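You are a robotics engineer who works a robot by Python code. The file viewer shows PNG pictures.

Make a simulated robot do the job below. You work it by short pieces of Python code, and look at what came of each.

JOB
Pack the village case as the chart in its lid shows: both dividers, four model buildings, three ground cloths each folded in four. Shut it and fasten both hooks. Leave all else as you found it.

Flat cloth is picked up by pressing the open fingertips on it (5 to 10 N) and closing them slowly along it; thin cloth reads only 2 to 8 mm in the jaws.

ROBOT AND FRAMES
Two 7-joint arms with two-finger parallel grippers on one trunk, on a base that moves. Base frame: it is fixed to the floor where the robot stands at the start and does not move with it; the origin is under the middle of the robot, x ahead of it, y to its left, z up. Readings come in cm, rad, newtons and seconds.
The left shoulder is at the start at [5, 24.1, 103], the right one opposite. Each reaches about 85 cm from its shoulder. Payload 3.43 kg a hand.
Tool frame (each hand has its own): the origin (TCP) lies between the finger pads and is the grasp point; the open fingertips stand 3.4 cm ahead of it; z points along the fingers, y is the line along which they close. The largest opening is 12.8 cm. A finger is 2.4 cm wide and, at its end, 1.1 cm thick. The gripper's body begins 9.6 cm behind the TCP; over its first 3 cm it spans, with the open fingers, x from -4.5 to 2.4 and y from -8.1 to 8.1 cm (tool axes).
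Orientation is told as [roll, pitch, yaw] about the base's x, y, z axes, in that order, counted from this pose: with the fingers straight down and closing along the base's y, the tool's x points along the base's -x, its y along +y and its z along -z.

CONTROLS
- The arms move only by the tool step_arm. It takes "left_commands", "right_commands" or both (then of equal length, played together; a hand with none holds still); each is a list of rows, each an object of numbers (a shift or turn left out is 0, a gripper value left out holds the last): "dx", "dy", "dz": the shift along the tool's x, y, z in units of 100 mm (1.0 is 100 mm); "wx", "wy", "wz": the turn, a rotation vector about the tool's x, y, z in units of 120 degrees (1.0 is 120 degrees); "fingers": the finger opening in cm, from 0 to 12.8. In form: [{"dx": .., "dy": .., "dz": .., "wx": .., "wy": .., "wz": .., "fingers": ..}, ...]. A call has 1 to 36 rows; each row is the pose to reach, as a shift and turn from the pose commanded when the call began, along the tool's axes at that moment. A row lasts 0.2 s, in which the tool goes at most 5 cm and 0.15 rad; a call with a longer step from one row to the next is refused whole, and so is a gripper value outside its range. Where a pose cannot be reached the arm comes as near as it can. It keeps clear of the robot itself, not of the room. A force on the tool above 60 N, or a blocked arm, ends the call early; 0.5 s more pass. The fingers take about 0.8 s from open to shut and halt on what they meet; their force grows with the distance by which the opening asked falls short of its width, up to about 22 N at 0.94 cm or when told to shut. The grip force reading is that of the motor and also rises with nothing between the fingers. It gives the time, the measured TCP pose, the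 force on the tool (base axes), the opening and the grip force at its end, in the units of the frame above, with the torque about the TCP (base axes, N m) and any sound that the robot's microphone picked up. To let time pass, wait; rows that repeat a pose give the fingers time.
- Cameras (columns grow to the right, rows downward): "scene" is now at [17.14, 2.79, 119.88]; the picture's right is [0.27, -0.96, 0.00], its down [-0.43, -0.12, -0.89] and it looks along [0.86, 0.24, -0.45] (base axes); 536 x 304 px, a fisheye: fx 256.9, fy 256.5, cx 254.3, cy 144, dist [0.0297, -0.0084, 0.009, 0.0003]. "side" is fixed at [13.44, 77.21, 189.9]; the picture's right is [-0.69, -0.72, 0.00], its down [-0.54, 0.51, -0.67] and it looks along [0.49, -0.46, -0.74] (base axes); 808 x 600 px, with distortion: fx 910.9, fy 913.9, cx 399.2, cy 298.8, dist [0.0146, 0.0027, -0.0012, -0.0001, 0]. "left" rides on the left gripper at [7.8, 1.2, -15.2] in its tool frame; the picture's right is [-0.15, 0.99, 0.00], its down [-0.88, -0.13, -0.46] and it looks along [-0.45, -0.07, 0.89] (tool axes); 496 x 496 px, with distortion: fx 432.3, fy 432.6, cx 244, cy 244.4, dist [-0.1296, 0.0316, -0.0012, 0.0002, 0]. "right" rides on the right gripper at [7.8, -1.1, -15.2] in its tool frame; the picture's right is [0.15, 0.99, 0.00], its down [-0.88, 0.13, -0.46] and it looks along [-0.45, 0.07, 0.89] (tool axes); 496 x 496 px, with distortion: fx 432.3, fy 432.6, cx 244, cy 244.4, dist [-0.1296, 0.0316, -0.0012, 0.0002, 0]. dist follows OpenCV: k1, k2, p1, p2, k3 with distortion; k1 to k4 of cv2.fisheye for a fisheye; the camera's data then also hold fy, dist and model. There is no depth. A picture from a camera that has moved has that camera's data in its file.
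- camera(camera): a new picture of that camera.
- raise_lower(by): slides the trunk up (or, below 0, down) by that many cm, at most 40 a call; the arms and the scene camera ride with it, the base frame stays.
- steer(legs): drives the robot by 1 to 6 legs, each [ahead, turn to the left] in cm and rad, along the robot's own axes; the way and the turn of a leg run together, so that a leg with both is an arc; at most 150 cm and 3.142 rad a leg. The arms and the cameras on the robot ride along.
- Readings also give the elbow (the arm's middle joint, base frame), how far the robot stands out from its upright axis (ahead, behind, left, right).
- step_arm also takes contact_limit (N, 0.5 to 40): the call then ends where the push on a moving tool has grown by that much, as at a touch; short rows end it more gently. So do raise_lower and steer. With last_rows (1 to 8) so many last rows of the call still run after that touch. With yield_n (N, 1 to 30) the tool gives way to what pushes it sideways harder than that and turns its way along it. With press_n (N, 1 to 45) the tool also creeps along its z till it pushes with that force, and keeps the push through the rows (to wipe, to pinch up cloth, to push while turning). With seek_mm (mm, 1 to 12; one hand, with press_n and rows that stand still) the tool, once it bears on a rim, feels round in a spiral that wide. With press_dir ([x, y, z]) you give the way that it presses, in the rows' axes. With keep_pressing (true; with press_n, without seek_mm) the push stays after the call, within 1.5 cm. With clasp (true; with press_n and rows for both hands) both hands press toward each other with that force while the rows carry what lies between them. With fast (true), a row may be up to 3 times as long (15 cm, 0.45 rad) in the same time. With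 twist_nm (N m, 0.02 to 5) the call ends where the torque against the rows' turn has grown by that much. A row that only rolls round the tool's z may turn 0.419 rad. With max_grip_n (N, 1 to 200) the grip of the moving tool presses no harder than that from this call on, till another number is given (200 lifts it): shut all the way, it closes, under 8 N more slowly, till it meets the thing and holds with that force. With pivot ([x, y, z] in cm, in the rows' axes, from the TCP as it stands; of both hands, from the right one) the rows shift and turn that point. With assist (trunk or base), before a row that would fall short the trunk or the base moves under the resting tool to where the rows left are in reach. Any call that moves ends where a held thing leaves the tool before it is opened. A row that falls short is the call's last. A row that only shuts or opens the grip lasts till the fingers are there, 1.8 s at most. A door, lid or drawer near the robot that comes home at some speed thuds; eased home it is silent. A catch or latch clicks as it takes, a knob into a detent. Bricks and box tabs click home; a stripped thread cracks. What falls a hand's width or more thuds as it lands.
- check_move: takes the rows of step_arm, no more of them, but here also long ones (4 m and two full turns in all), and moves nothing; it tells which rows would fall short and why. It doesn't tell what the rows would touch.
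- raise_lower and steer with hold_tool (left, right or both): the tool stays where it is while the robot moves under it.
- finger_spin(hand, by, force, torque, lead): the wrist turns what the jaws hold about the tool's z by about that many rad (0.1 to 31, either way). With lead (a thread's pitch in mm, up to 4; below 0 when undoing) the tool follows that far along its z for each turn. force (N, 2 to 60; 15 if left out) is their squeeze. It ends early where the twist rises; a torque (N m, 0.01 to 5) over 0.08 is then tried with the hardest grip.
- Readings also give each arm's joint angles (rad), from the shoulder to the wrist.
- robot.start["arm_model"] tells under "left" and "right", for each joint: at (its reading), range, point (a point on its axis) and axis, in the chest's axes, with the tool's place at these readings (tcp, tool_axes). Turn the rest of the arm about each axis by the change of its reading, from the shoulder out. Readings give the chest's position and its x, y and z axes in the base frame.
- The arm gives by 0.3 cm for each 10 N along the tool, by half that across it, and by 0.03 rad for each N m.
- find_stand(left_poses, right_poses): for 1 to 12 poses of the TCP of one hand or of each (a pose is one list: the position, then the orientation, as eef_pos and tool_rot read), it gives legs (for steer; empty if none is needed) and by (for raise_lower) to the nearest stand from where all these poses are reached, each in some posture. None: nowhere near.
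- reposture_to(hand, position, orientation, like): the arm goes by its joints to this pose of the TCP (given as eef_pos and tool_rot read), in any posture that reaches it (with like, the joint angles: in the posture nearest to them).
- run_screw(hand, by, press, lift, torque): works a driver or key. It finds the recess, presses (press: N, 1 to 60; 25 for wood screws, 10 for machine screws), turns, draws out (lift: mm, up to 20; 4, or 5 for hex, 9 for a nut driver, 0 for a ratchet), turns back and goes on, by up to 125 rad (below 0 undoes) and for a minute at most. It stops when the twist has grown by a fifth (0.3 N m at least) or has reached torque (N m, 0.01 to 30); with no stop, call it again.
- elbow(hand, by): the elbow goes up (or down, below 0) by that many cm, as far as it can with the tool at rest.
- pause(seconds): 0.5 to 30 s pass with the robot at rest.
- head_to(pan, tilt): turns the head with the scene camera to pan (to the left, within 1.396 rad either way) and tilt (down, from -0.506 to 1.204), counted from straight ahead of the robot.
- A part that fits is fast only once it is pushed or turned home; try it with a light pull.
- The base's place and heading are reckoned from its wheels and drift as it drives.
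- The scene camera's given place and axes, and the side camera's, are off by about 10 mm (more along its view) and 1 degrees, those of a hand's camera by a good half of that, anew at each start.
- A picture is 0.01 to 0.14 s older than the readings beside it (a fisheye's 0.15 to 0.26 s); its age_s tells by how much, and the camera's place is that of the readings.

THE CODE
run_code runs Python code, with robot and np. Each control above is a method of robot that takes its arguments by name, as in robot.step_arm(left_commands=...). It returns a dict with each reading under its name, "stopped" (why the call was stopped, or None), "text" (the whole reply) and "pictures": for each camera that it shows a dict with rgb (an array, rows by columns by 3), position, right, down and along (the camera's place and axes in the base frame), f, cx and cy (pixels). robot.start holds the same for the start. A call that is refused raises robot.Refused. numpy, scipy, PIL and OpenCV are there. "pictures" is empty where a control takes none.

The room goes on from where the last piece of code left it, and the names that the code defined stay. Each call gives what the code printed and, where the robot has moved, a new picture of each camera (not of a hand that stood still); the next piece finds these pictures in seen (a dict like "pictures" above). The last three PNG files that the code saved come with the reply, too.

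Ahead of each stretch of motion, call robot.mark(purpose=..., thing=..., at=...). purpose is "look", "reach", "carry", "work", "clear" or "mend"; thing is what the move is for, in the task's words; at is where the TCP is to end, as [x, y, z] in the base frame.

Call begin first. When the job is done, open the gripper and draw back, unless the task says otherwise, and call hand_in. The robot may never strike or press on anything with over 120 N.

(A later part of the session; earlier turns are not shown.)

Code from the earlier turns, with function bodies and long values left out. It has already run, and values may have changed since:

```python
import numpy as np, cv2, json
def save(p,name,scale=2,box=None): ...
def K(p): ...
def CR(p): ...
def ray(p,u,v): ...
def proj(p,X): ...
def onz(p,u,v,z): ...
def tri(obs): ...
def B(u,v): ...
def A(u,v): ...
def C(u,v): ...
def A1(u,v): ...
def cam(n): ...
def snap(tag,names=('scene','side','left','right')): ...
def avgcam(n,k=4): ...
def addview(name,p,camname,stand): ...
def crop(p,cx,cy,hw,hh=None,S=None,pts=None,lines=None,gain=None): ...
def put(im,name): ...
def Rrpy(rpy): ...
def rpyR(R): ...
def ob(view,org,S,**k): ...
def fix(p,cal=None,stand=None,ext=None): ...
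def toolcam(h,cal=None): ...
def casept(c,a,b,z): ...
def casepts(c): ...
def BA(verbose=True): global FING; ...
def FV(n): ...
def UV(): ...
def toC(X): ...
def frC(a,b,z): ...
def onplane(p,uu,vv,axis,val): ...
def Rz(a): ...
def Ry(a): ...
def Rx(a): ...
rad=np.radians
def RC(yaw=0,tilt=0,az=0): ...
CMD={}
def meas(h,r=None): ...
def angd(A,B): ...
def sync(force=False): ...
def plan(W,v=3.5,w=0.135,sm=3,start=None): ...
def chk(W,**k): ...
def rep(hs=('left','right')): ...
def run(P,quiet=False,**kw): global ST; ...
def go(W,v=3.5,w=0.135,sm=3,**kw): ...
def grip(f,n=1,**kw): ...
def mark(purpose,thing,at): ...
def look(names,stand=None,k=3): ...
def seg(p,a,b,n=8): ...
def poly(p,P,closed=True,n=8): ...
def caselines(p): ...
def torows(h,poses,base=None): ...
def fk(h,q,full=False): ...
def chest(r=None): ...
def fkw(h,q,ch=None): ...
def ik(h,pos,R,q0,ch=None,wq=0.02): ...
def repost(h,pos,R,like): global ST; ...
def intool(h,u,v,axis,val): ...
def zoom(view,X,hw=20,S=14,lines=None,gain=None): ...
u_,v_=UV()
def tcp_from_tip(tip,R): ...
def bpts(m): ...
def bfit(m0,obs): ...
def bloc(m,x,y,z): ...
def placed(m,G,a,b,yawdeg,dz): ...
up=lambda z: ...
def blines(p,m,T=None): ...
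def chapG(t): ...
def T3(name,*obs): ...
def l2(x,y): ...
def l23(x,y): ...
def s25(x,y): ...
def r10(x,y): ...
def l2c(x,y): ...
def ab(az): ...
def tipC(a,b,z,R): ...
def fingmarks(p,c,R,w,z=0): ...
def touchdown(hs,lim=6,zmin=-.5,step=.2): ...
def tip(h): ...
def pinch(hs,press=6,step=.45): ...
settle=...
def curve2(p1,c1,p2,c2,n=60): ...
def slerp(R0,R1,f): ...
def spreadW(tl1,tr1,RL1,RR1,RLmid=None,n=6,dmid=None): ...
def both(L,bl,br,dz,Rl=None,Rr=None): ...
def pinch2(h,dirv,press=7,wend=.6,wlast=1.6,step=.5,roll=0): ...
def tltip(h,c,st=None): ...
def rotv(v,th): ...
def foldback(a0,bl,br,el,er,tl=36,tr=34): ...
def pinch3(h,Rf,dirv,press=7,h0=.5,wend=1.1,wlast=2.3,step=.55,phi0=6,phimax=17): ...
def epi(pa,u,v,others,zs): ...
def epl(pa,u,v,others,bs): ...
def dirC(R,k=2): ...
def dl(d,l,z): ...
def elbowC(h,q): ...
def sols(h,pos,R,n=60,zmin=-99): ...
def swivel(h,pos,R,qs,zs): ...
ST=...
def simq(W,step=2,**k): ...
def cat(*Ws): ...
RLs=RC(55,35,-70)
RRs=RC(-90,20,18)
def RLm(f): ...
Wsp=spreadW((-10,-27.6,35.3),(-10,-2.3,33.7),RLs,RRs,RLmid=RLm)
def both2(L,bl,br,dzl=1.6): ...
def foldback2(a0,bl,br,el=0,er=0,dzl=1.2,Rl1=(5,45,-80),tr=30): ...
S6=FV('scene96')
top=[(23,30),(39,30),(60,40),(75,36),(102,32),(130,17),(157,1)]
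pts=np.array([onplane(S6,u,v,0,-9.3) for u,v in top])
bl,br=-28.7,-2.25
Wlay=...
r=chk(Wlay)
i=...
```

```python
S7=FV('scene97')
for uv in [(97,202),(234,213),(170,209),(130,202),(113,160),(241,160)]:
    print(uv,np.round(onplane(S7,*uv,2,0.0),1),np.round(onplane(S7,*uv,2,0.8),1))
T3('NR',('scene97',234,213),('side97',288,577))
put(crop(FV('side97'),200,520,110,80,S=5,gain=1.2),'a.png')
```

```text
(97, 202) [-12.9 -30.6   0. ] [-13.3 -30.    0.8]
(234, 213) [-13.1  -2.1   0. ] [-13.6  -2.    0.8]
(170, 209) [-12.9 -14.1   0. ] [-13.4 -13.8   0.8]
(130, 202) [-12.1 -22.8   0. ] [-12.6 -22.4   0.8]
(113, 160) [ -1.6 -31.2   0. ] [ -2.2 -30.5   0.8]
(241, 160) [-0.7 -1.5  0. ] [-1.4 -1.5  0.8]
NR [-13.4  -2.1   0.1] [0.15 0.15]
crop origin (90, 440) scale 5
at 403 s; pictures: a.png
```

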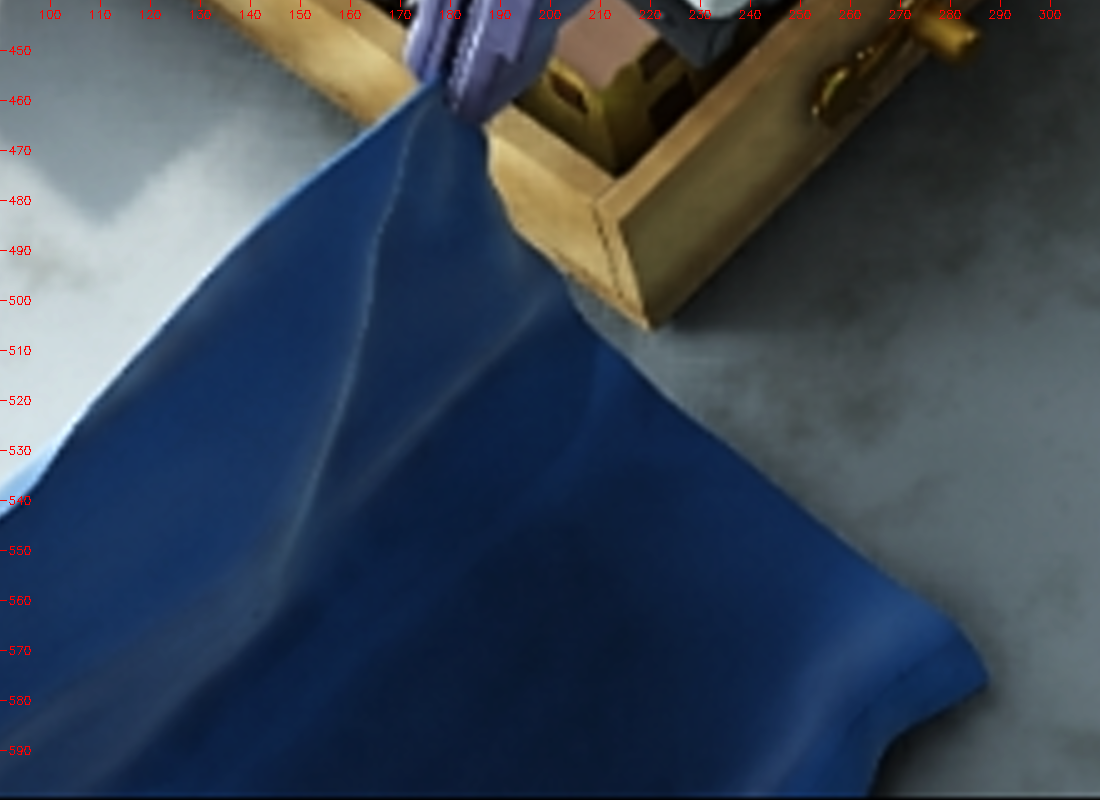

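```python
Wfb=foldback2(-13.2,-28.8,-2.3,el=0.1)
simq(Wfb); r=chk(Wfb)
if 'short' not in r['text']:
    mark('work','blue ground cloth',Wfb['right'][-1][0])
    go(Wfb,v=1.8)
    i=look(['scene','left','right','side'])
    print(tip('left'),tip('right'))
    put(crop(FV('scene%d'%i),160,170,130,90,S=5,gain=1.2),'a.png')
```

```text
left margin [0.3  0.69 1.67 0.62 0.6  0.78 1.87] min|q6| 1.17 elbow zmin 25 end [-0.85  1.5   0.71  1.83  2.27 -1.21  0.11] [-45. -52.  25.] err 0.0
right margin [1.06 0.47 0.78 0.44 0.88 0.55 2.51] min|q6| 1.43 elbow zmin 34 end [ 1.8   0.07 -1.79  2.07 -1.98  1.43  0.49] [-16.  28.  34.] err 0.0
8 rows: every row is in reach
t 406.0 stopped: None []
left C [-12.88 -31.15   4.69] rpy [-44.6  -3.5   6.6] F [0.8, -1.6, 0.1] w 0.18 g 22.3 q [-0.808, 1.499, 0.674, 1.829, 2.253, -1.204, 0.12] elb [-45. -52.  25.]
right C [-13.35  -1.87   4.93] rpy [ 29.2   5.2 -89. ] F [-0.5, 0.3, 1.8] w 0.18 g 22.2 q [1.826, 0.07, -1.806, 2.073, -1.96, 1.396, 0.504] elb [-16.  28.  34.]
views 98
[-12.46 -28.8    2.49] [-11.69  -2.17   2.19]
crop origin (30, 80) scale 5
at 406 s; pictures: scene, right, left, side, a.png
```

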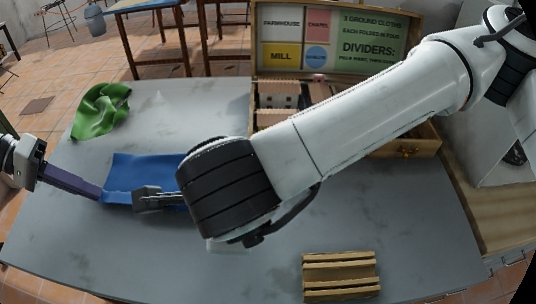

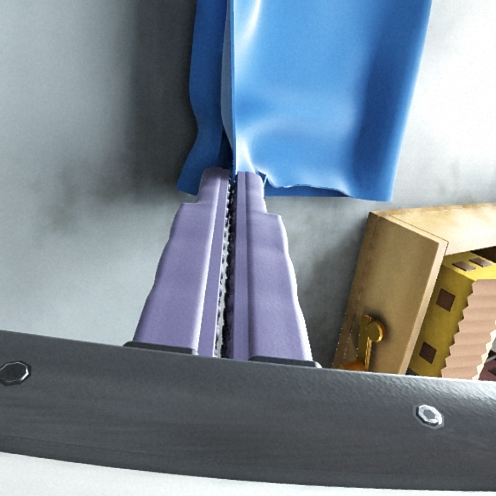

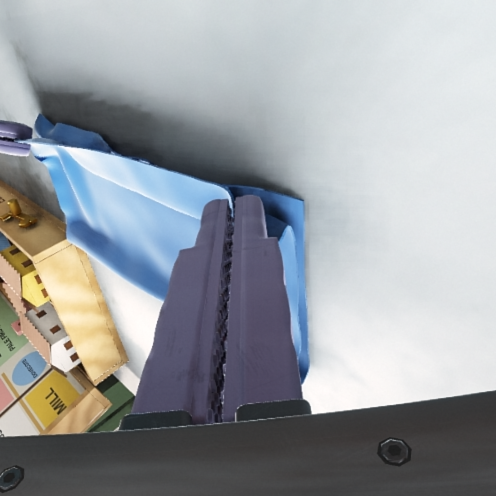

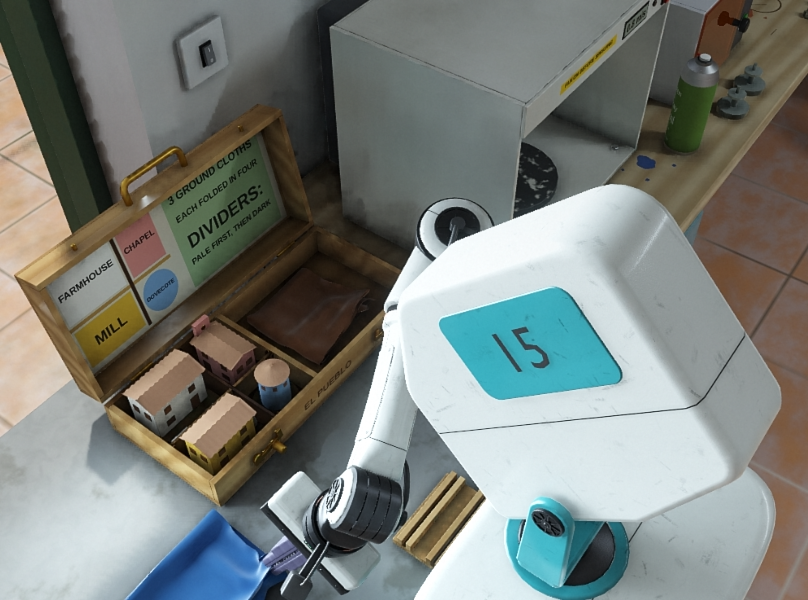

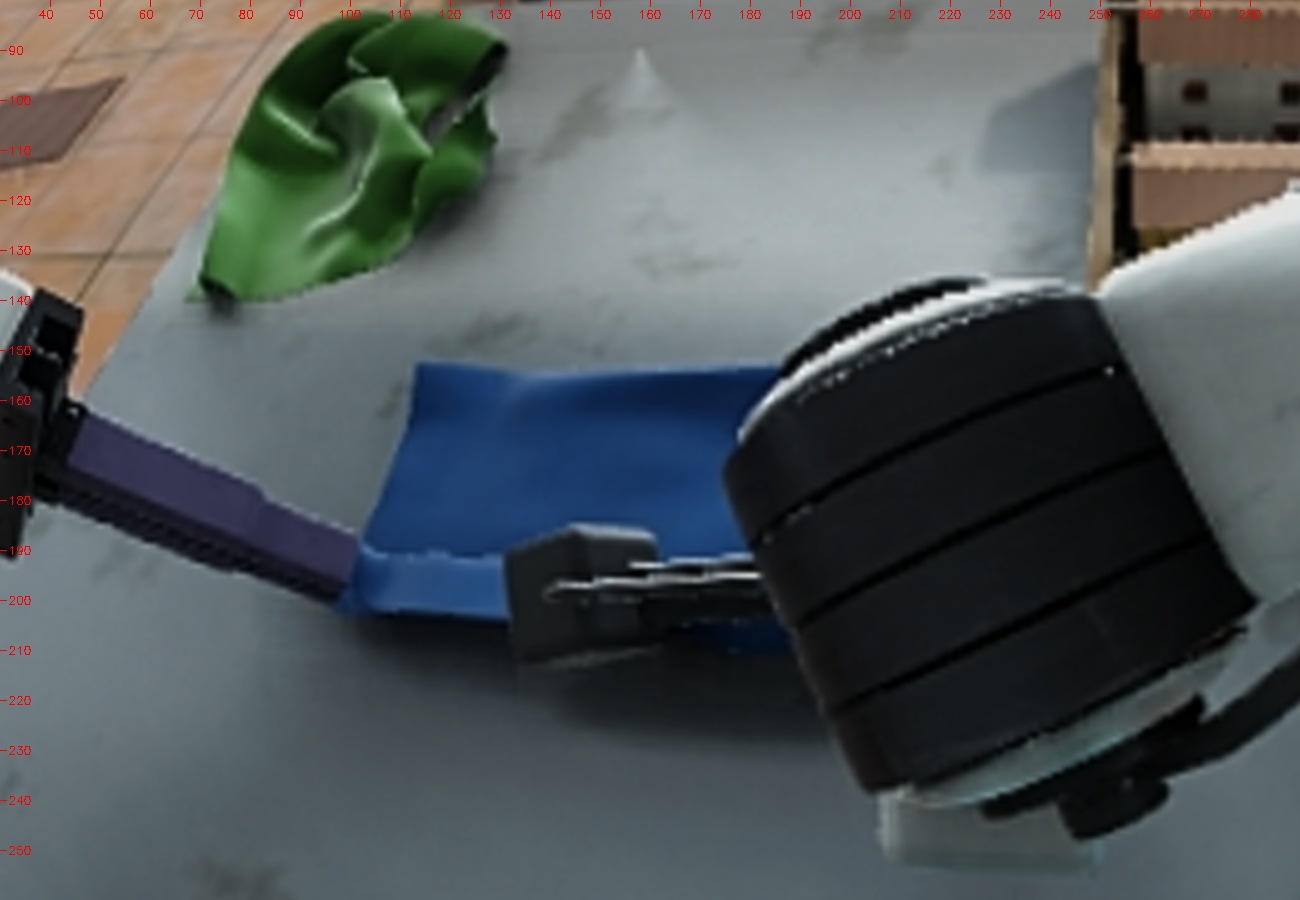

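```python
RLf=CMD['left'][1]; RRf=CMD['right'][1]; RP=RC(0,4,-90); RRw=RC(-30,12,0)
Ra=RC(-90,30,10)
W={'left':[(tipC(-13.0,-31.5,4.0,RLf),RLf,2.2,1.5),(tipC(-11.5,-32,8,RC(3,30,-85)),RC(3,30,-85),3.5),(tipC(-8,-30,9,RC(0,12,-90)),RC(0,12,-90),4.8),(tipC(-6.3,-28.8,6.5,RP),RP,4.8)],
   'right':[(tipC(-14.6,-2.0,2.9,RC(-90,24,10)),RC(-90,24,10),2.2,1.5),(tipC(-14.5,0,10,RC(-85,20,10)),RC(-85,20,10),2.2),(tipC(-12,14,17,RC(-60,15,5)),RC(-60,15,5),3.5),(tipC(-10,28,20,RRw),RRw,4.8)]}
simq(W); r=chk(W)
if 'short' not in r['text']:
    mark('clear','blue ground cloth',W['left'][-1][0])
    grip({'left':2.2,'right':2.2})
    go(W)
    i=look(['scene','left','side'])
    print(tip('left'),tip('right'))
    put(crop(FV('scene%d'%i),160,175,100,60,S=7,gain=1.2),'a.png')
```

```text
left margin [0.34 0.41 1.77 0.7  0.6  0.59 2.4 ] min|q6| 1.22 elbow zmin 25 end [-0.81  2.15  0.78  1.79  1.99 -1.33  0.6 ] [-32. -46.  38.] err 0.0
right margin [1.   0.47 0.76 0.41 0.92 0.16 1.44] min|q6| 1.4 elbow zmin 34 end [ 1.96  0.99 -1.36  2.   -1.32  1.85 -1.57] [-29.  52.  34.] err 0.0
15 rows: every row is in reach
t 406.7 stopped: None []
left C [-12.87 -31.15   4.69] rpy [-44.6  -3.5   6.6] F [0.8, -1.5, 0.0] w 2.2 g 0.0 q [-0.808, 1.499, 0.674, 1.829, 2.253, -1.204, 0.12] elb [-45. -52.  25.]
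right C [-13.35  -1.86   4.92] rpy [ 29.2   5.1 -89. ] F [-0.4, 0.1, 1.8] w 2.2 g 0.0 q [1.824, 0.07, -1.806, 2.073, -1.96, 1.398, 0.504] elb [-16.  28.  34.]
t 410.2 stopped: None []
left C [ -6.32 -29.02   9.64] rpy [-3.7 -0.1 -0.1] F [-0.5, 0.5, -0.6] w 4.9 g 0.2 q [-0.798, 2.162, 0.749, 1.794, 1.993, -1.318, 0.597] elb [-32. -46.  39.]
right C [-10.84  28.22  23.06] rpy [  6.1 -10.1 -31. ] F [0.8, -0.8, -0.6] w 4.79 g 0.1 q [1.974, 0.997, -1.386, 2.005, -1.318, 1.838, -1.564] elb [-30.  52.  35.]
views 99
[ -6.31 -28.8    6.46] [-10.15  28.22  19.95]
crop origin (60, 115) scale 7
at 410 s; pictures: scene, right, left, side, a.png
```

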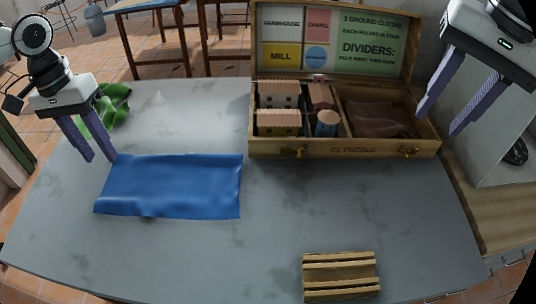

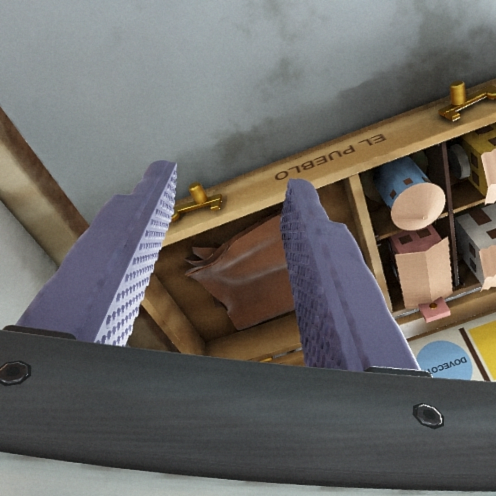

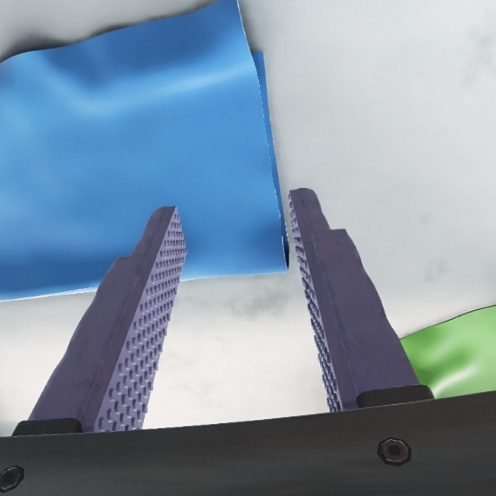

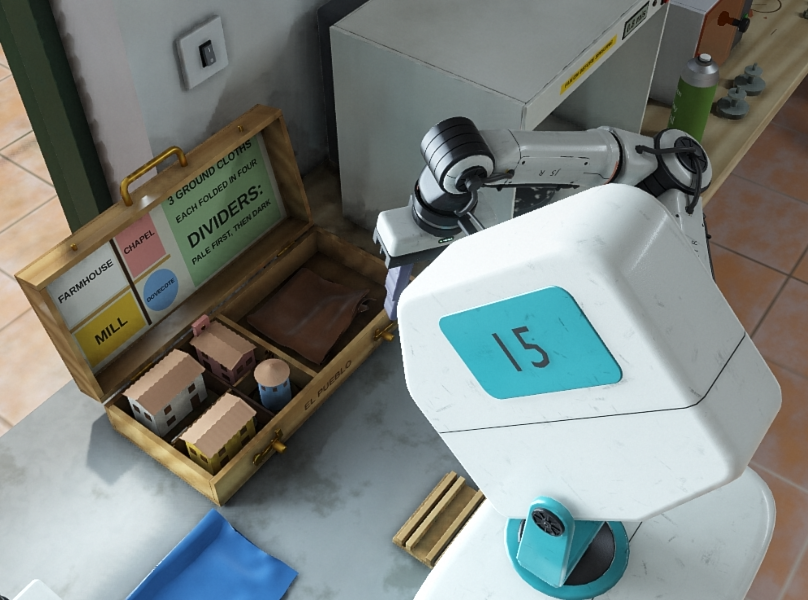

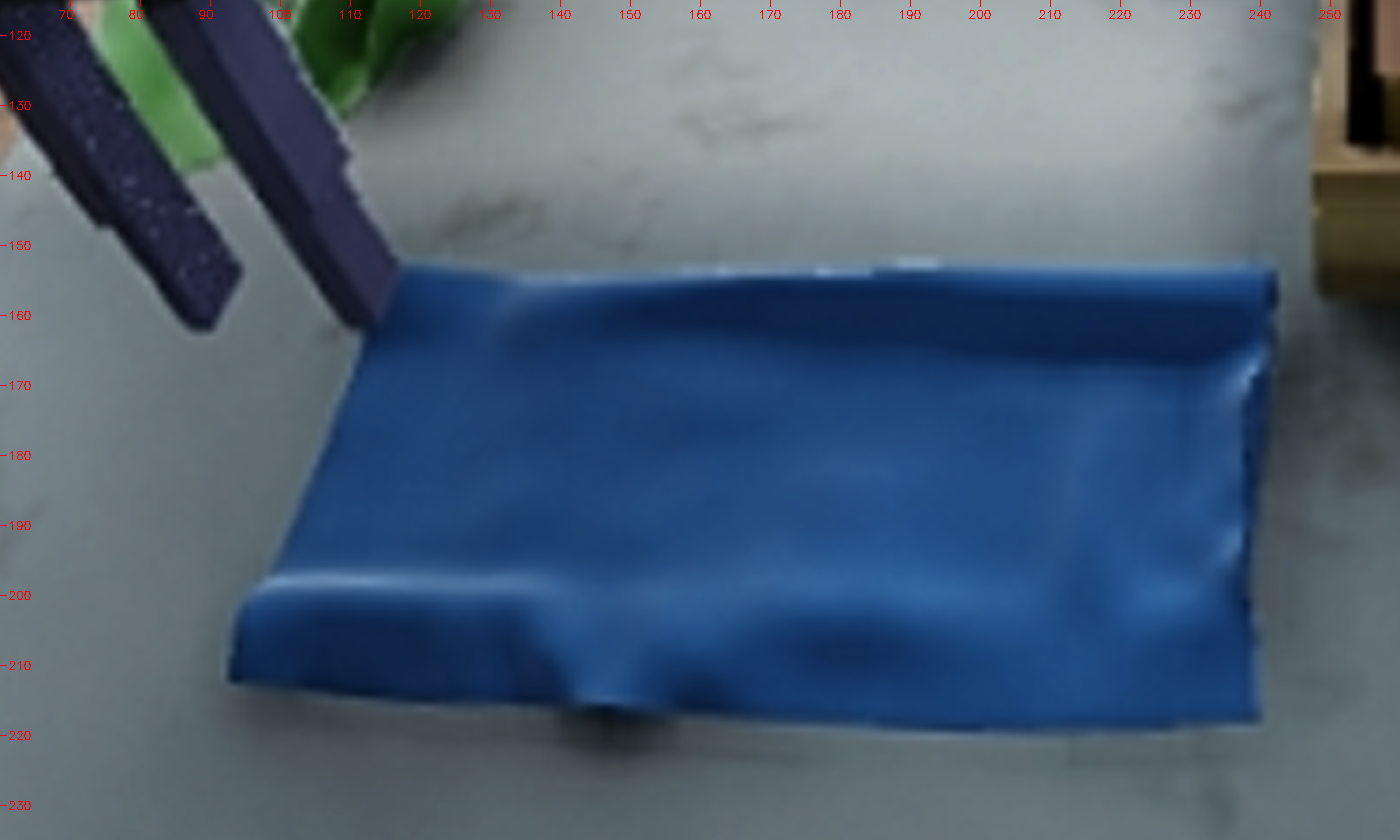

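```python
S9=FV('scene99');L9=FV('left99')
for uv in [(93,212),(240,218),(242,154),(117,153),(105,182),(240,190)]:
    print('scene',uv,np.round(onplane(S9,*uv,2,0.0),1),np.round(onplane(S9,*uv,2,1.0),1))
for uv in [(263,51),(250,52),(273,150),(266,150),(288,268),(283,230),(238,0)]:
    print('left',uv,np.round(onplane(L9,*uv,2,0.0),1),np.round(onplane(L9,*uv,2,0.8),1))
put(crop(L9,260,150,60,150,S=4),'a.png')
```

```text
scene (93, 212) [-15.2 -30.7   0. ] [-15.7 -29.9   1. ]
scene (240, 218) [-14.1  -1.    0. ] [-14.6  -0.9   1. ]
scene (242, 154) [ 1.  -1.4  0. ] [ 0.1 -1.3  1. ]
scene (117, 153) [  0.7 -31.    0. ] [ -0.2 -30.2   1. ]
scene (105, 182) [ -7.7 -30.8   0. ] [ -8.4 -30.    1. ]
scene (240, 190) [-8.1 -1.3  0. ] [-8.8 -1.2  1. ]
left (263, 51) [-12.9 -30.8   0. ] [-13.  -30.8   0.8]
left (250, 52) [-13.  -30.1   0. ] [-13.  -30.1   0.8]
left (273, 150) [ -7.6 -30.6   0. ] [ -7.9 -30.6   0.8]
left (266, 150) [ -7.7 -30.2   0. ] [ -7.9 -30.3   0.8]
left (288, 268) [  0.1 -30.6   0. ] [ -0.4 -30.7   0.8]
left (283, 230) [ -2.6 -30.6   0. ] [ -3.  -30.6   0.8]
left (238, 0) [-15.5 -29.9   0. ] [-15.5 -29.9   0.8]
crop origin (200, 0) scale 4
at 410 s; pictures: a.png
```

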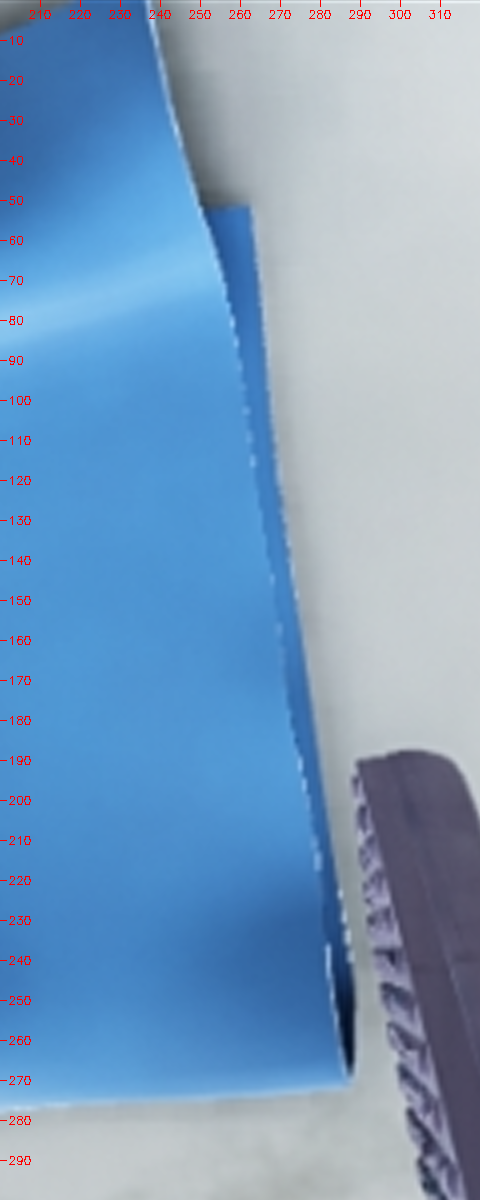

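```python
mark('reach','blue ground cloth',tipC(-7.2,-28.5,0,RP))
go({'left':[(tipC(-7.2,-28.5,3.0,RP),RP,4.8),(tipC(-7.2,-28.5,1.1,RP),RP,4.8)]},v=2)
touchdown(['left'])
mark('work','blue ground cloth',tipC(-7.2,-26.4,0,RP))
pinch2('left',v_)
i=look(['scene','left'])
put(crop(FV('left%d'%i),240,200,140,140,S=3),'a.png')
put(crop(FV('scene%d'%i),130,185,60,45,S=9,gain=1.2),'b.png')
```

```text
t 411.6 stopped: None []
left C [ -7.2  -28.73   4.24] rpy [-3.8 -0.1 -0.1] F [-0.7, -0.8, -0.8] w 4.9 g 0.0 q [-0.89, 2.142, 0.717, 1.855, 1.904, -1.199, 0.644] elb [-31. -46.  37.]
t 413.5 stopped: stopped in row 7 (left hand): the force on the tool changed by as much as was asked; the commanded pose now lies on the row's line, as far along as the tool got []
left C [ -7.15 -28.71   3.44] rpy [-3.7 -0.1 -0.1] F [0.7, 0.5, 0.3] w 4.9 g 0.5 q [-0.906, 2.147, 0.709, 1.855, 1.894, -1.178, 0.648] elb [-31. -46.  37.]
left tip [ -7.15 -28.49   0.26]
t 416.4 stopped: None []
left C [ -7.15 -26.56   3.35] rpy [-4.1 -0.3 -0.1] F [-2.2, 2.4, 6.4] w 0.79 g 19.1 q [-0.922, 2.192, 0.723, 1.873, 1.904, -1.147, 0.698] elb [-30. -45.  37.]
left tip [ -7.13 -26.32   0.17]
views 100
crop origin (100, 60) scale 3
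crop origin (70, 140) scale 9
at 416 s; pictures: scene, left, side, a.png, b.png
```

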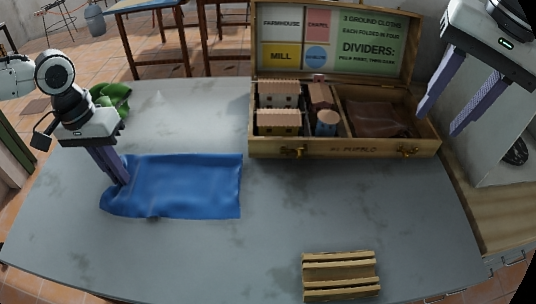

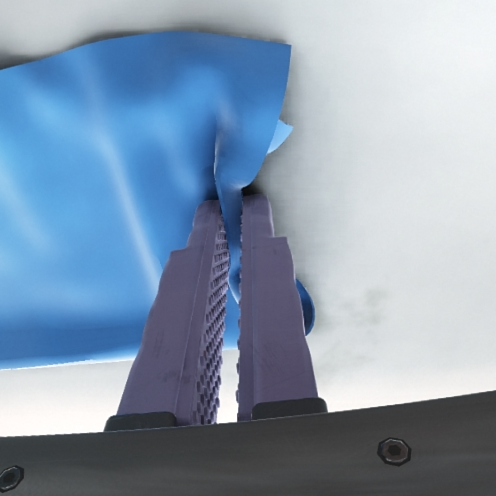

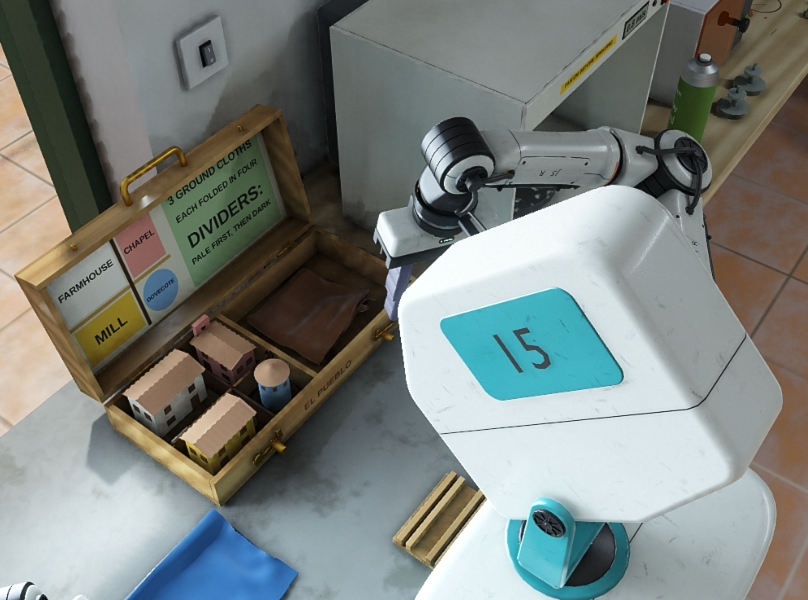

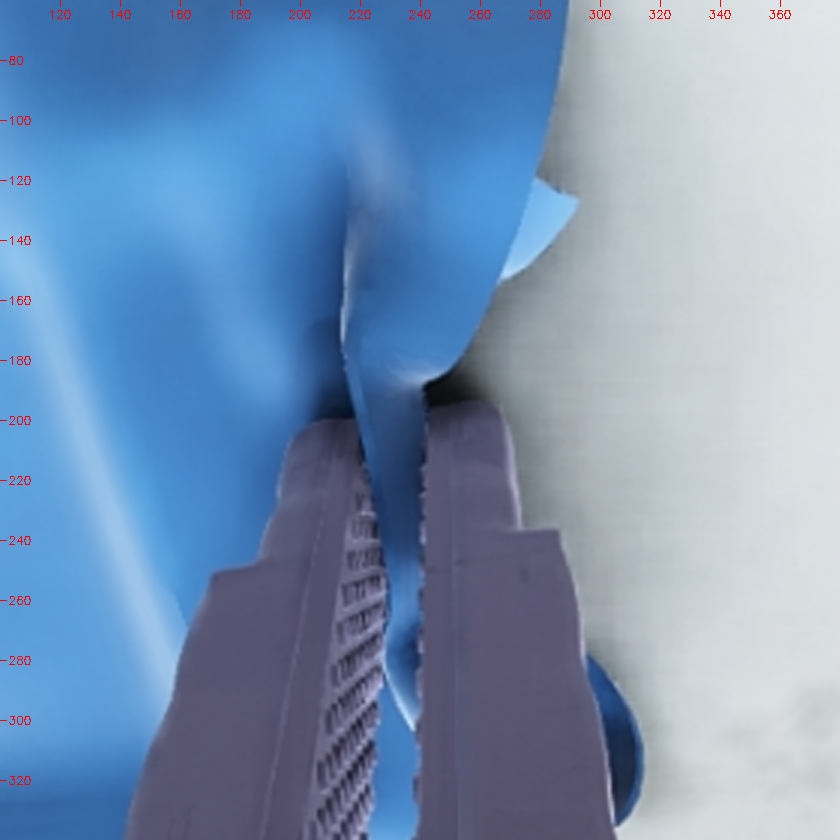

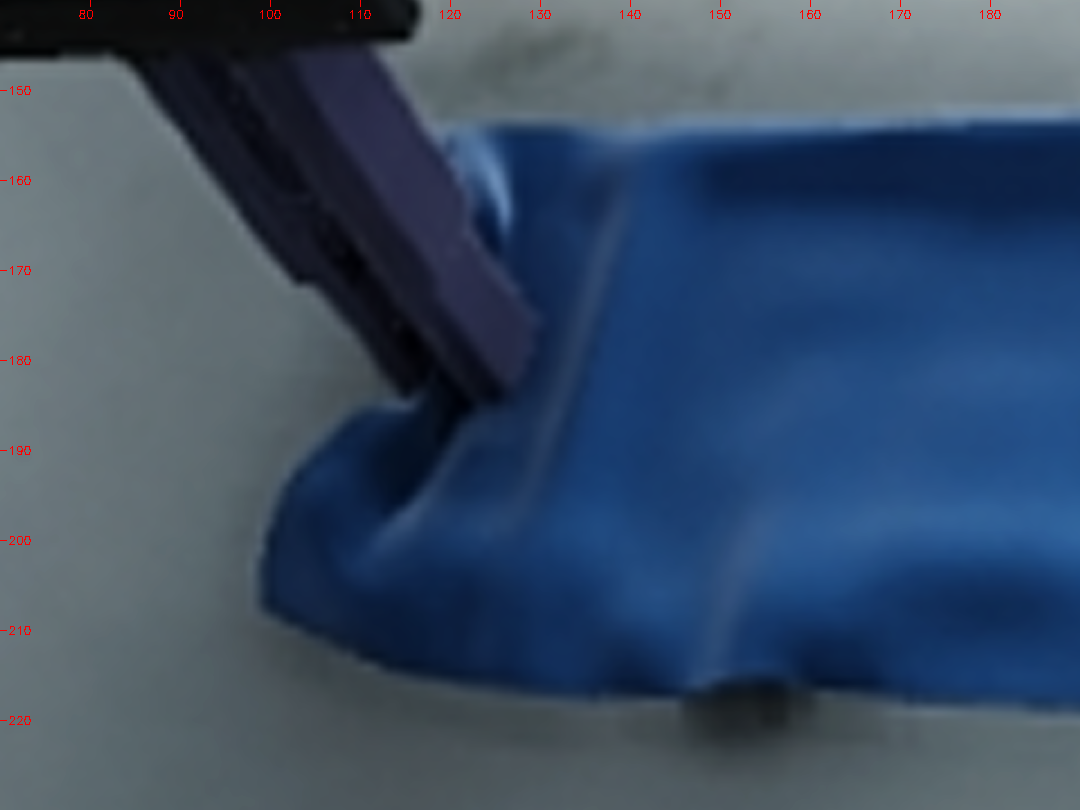

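```python
def arc2(a0,a1,b0,b1,z1=2.6,H=9.5):
    W=[]; c=(b0+b1)/2; rr=(b1-b0)/2
    for th,f in [(25,0.03),(55,0.15),(90,0.4),(122,0.7),(150,0.92),(180,1)]:
        t=rad(th); R=slerp(RP,RC(0,34,80),f)
        W.append((tipC(a0+(a1-a0)*th/180,c-rr*np.cos(t),H*np.sin(t)+z1*(th/180)**2,R),R,None))
    return {'left':W}
W=arc2(-7.15,-6.6,-26.3,-4.8)
simq(W); r=chk(W)
if 'short' not in r['text']:
    mark('work','blue ground cloth',W['left'][-1][0])
    go(W,v=2.0)
    i=look(['scene','left','side'])
    print(tip('left'))
    put(crop(FV('left%d'%i),240,220,220,220,S=2),'a.png')
    put(crop(FV('side%d'%i),200,520,120,80,S=5,gain=1.1),'b.png')
```

```text
left margin [0.02 0.02 1.23 0.44 0.83 0.37 1.62] min|q6| 1.17 elbow zmin 38 end [-1.13  2.55  1.2   2.08  1.6  -1.37  1.38] [-21. -37.  38.] err 13.03
12 rows: left hand would fall short: row 7, 8, 9, 10, 11, 12 (row 7: joint 1, 2 at its end (1 is at the shoulder); short by 2.3 cm and 0.07 rad; another posture of the arm reaches the last pose; with assist the robot looks for a place from which the rows are in reach)
at 416 s; pictures: scene, side
```

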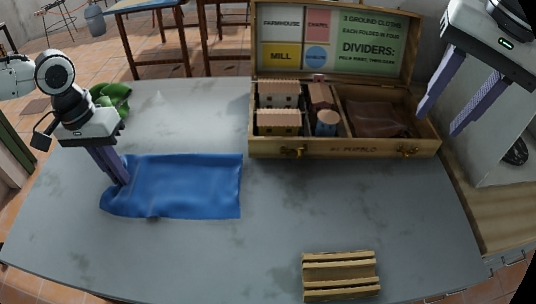

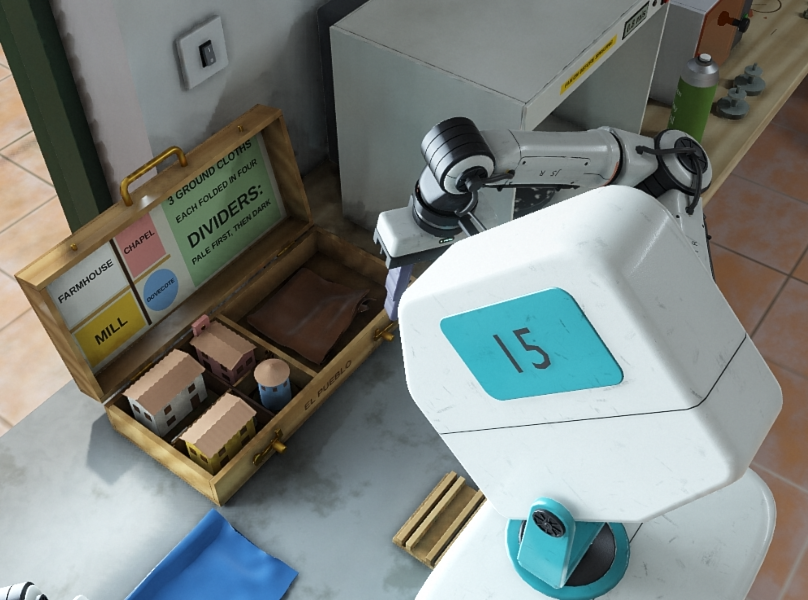

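```python
qL=np.array(ST['left_joint angles'])
for b_ in [-4.8,-1.0]:
  for az in [-90,-60,-40,-20]:
    out=[]
    for tl in [10,15,20,25,30,35,40]:
        R=RC(0,tl,az); q,e=ik('left',tipC(-6.6,b_,2.6,R),R,qL,wq=0.05)
        out.append((tl,round(e,1)))
    print(b_,az,out)
```

```text
-4.8 -90 [(10, np.float64(1.5)), (15, np.float64(0.3)), (20, np.float64(0.0)), (25, np.float64(0.0)), (30, np.float64(0.0)), (35, np.float64(0.0)), (40, np.float64(0.0))]
-4.8 -60 [(10, np.float64(1.2)), (15, np.float64(0.0)), (20, np.float64(0.0)), (25, np.float64(0.0)), (30, np.float64(0.0)), (35, np.float64(0.0)), (40, np.float64(0.0))]
-4.8 -40 [(10, np.float64(1.5)), (15, np.float64(0.3)), (20, np.float64(0.0)), (25, np.float64(0.0)), (30, np.float64(0.0)), (35, np.float64(0.0)), (40, np.float64(0.0))]
-4.8 -20 [(10, np.float64(2.2)), (15, np.float64(1.4)), (20, np.float64(0.7)), (25, np.float64(0.2)), (30, np.float64(0.0)), (35, np.float64(0.0)), (40, np.float64(0.0))]
-1.0 -90 [(10, np.float64(3.8)), (15, np.float64(2.5)), (20, np.float64(1.4)), (25, np.float64(0.3)), (30, np.float64(0.0)), (35, np.float64(0.0)), (40, np.float64(0.0))]
-1.0 -60 [(10, np.float64(3.5)), (15, np.float64(2.2)), (20, np.float64(0.8)), (25, np.float64(0.0)), (30, np.float64(0.0)), (35, np.float64(0.0)), (40, np.float64(0.0))]
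-1.0 -40 [(10, np.float64(3.9)), (15, np.float64(2.7)), (20, np.float64(1.7)), (25, np.float64(0.7)), (30, np.float64(0.0)), (35, np.float64(0.0)), (40, np.float64(0.0))]
-1.0 -20 [(10, np.float64(4.6)), (15, np.float64(3.8)), (20, np.float64(3.2)), (25, np.float64(2.7)), (30, np.float64(2.4)), (35, np.float64(2.2)), (40, np.float64(2.2))]
at 416 s; pictures: none, as the robot has not moved
```

```python
def arc3(a0,a1,b0,b1,Rend,z1=2.6,H=9.5):
    W=[]; c=(b0+b1)/2; rr=(b1-b0)/2
    for th,f in [(25,0.03),(55,0.2),(90,0.55),(122,0.85),(150,1),(180,1)]:
        t=rad(th); R=slerp(RP,Rend,f)
        W.append((tipC(a0+(a1-a0)*th/180,c-rr*np.cos(t),H*np.sin(t)+z1*(th/180)**2,R),R,None))
    return {'left':W}
RE=RC(0,20,-65)
W=arc3(-7.15,-6.6,-26.3,-4.9,RE)
simq(W); r=chk(W)
if 'short' not in r['text']:
    mark('work','blue ground cloth',W['left'][-1][0])
    go(W,v=2.0)
    i=look(['scene','left','side'])
    print(tip('left'))
    put(crop(FV('left%d'%i),240,220,220,220,S=2),'a.png')
    put(crop(FV('scene%d'%i),205,185,60,50,S=9,gain=1.2),'b.png')
```

```text
left margin [0.17 0.03 1.64 0.51 0.78 0.77 1.84] min|q6| 0.76 elbow zmin 38 end [-0.98  2.54  0.88  2.    1.9  -0.76  1.16] [-23. -37.  41.] err 0.0
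11 rows: every row is in reach
  off left 0.51 0.009
t 420.1 stopped: None []
left C [-7.05 -5.91  5.07] rpy [-18.1  -7.8   1.3] F [0.8, -0.2, -0.1] w 0.5 g 22.5 q [-0.977, 2.555, 0.86, 1.991, 1.918, -0.738, 1.148] elb [-23. -37.  41.]
views 101
[-6.59 -4.87  2.08]
crop origin (20, 0) scale 2
crop origin (145, 135) scale 9
at 420 s; pictures: scene, left, side, a.png, b.png
```

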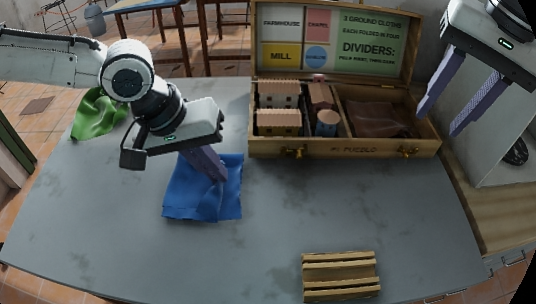

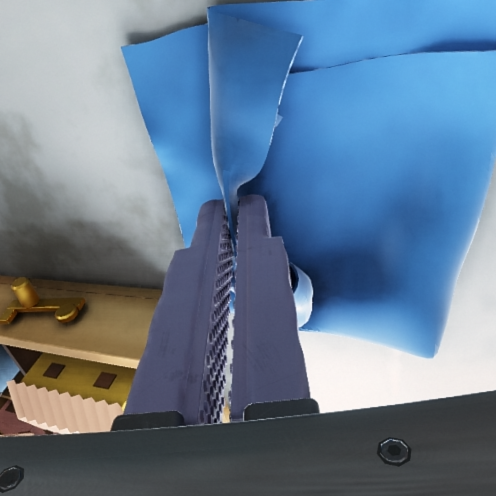

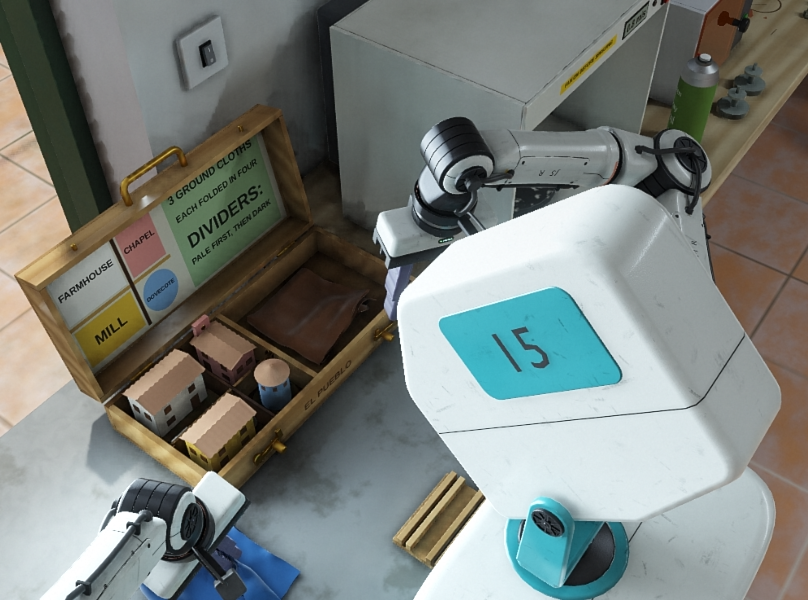

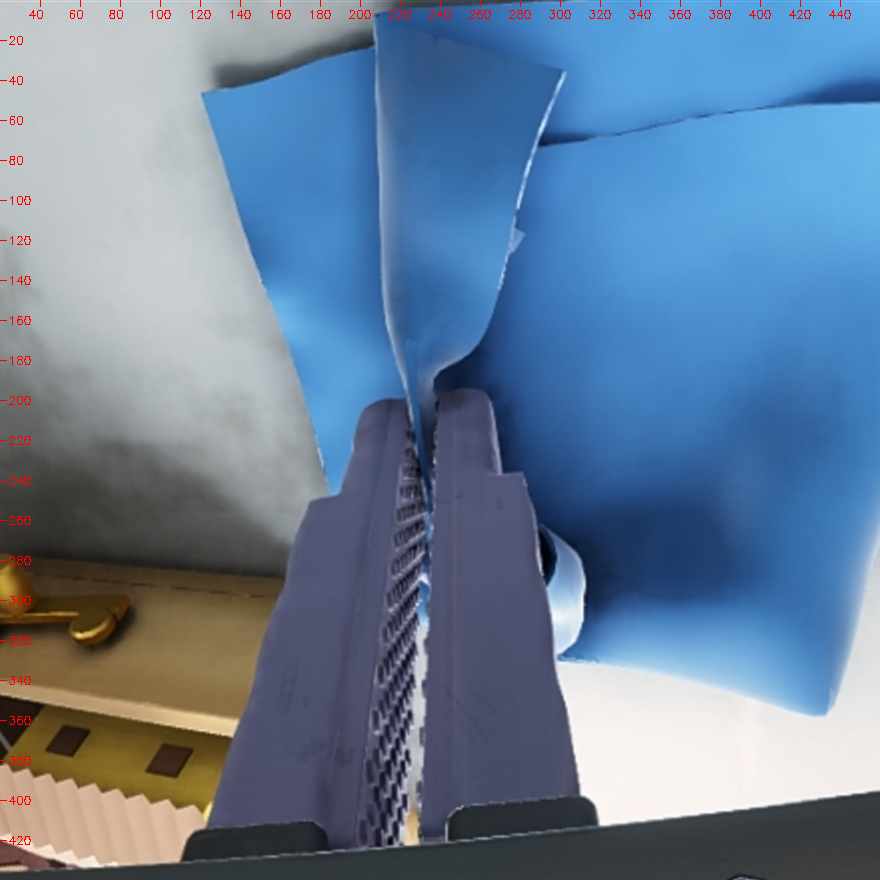

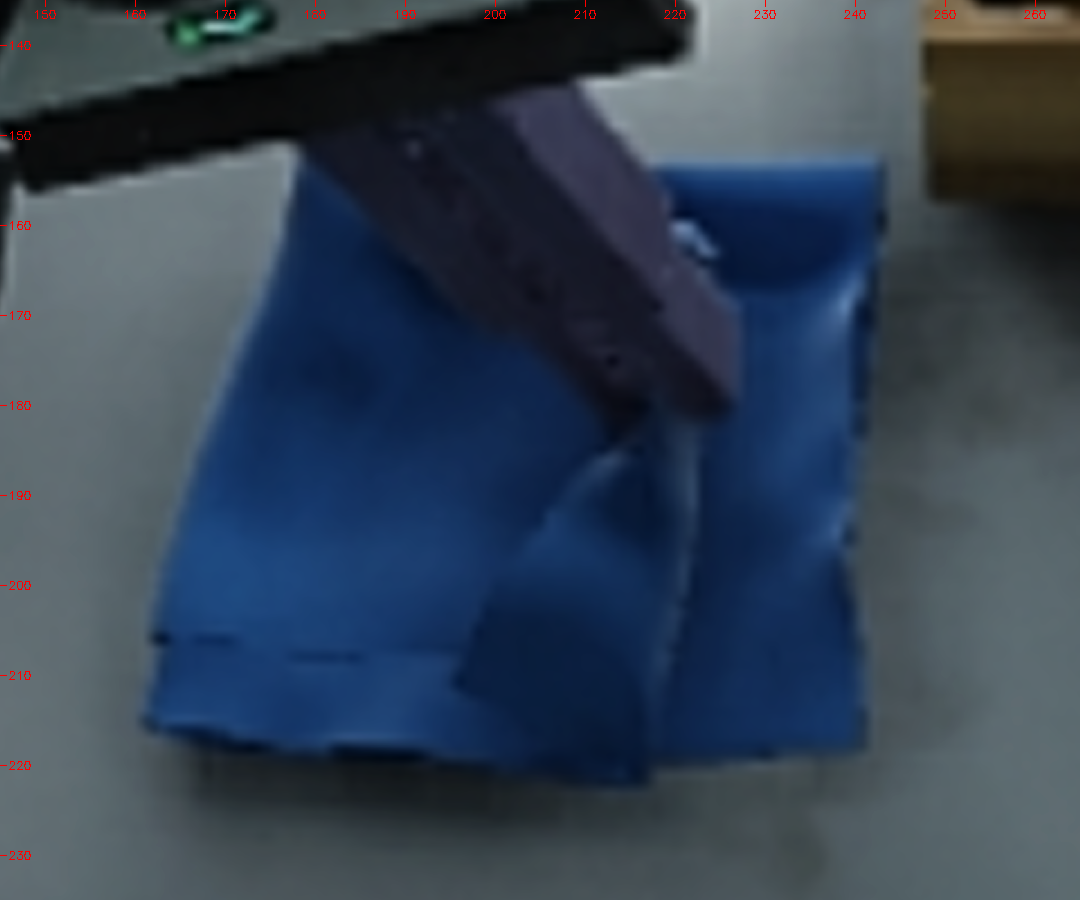

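```python
R1=RC(0,26,-65);R2=RC(0,32,-62)
W={'left':[(tipC(-6.9,-2.5,2.8,R1),R1,2.6,1.0),(tipC(-7.0,0.2,2.8,R2),R2,2.6,1.0),(tipC(-7.2,0.0,6,R2),R2,2.6,2),(tipC(-8,-6,12,RC(0,28,-62)),RC(0,28,-62),2.6,3)]}
simq(W); r=chk(W)
if 'short' not in r['text']:
    mark('work','blue ground cloth',W['left'][1][0])
    grip({'left':2.6})
    go(W)
    i=look(['scene','left','side'])
    print(tip('left'))
    put(crop(FV('left%d'%i),240,220,220,220,S=2),'a.png')
    put(crop(FV('scene%d'%i),205,185,60,50,S=9,gain=1.2),'b.png')
```

```text
left margin [0.17 0.02 1.58 0.38 0.87 1.15 1.59] min|q6| 0.52 elbow zmin 41 end [-0.81  2.32  0.98  2.12  2.   -0.85  1.11] [-29. -43.  42.] err 0.0
12 rows: every row is in reach
  off left 0.47 0.008
t 421.1 stopped: None []
left C [-7.05 -5.92  5.11] rpy [-18.1  -7.9   1.3] F [0.8, -0.2, -0.3] w 2.59 g 0.1 q [-0.977, 2.555, 0.86, 1.991, 1.92, -0.74, 1.148] elb [-23. -37.  41.]
  off left 0.44 0.005
t 424.3 stopped: None []
left C [-8.67 -7.37 14.36] rpy [-25.2 -12.5   3. ] F [0.8, -1.6, -2.5] w 2.59 g 0.0 q [-0.784, 2.337, 0.941, 2.117, 2.016, -0.822, 1.096] elb [-29. -42.  42.]
views 102
[-7.93 -5.95 11.57]
crop origin (20, 0) scale 2
crop origin (145, 135) scale 9
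at 424 s; pictures: scene, left, side, a.png, b.png
```

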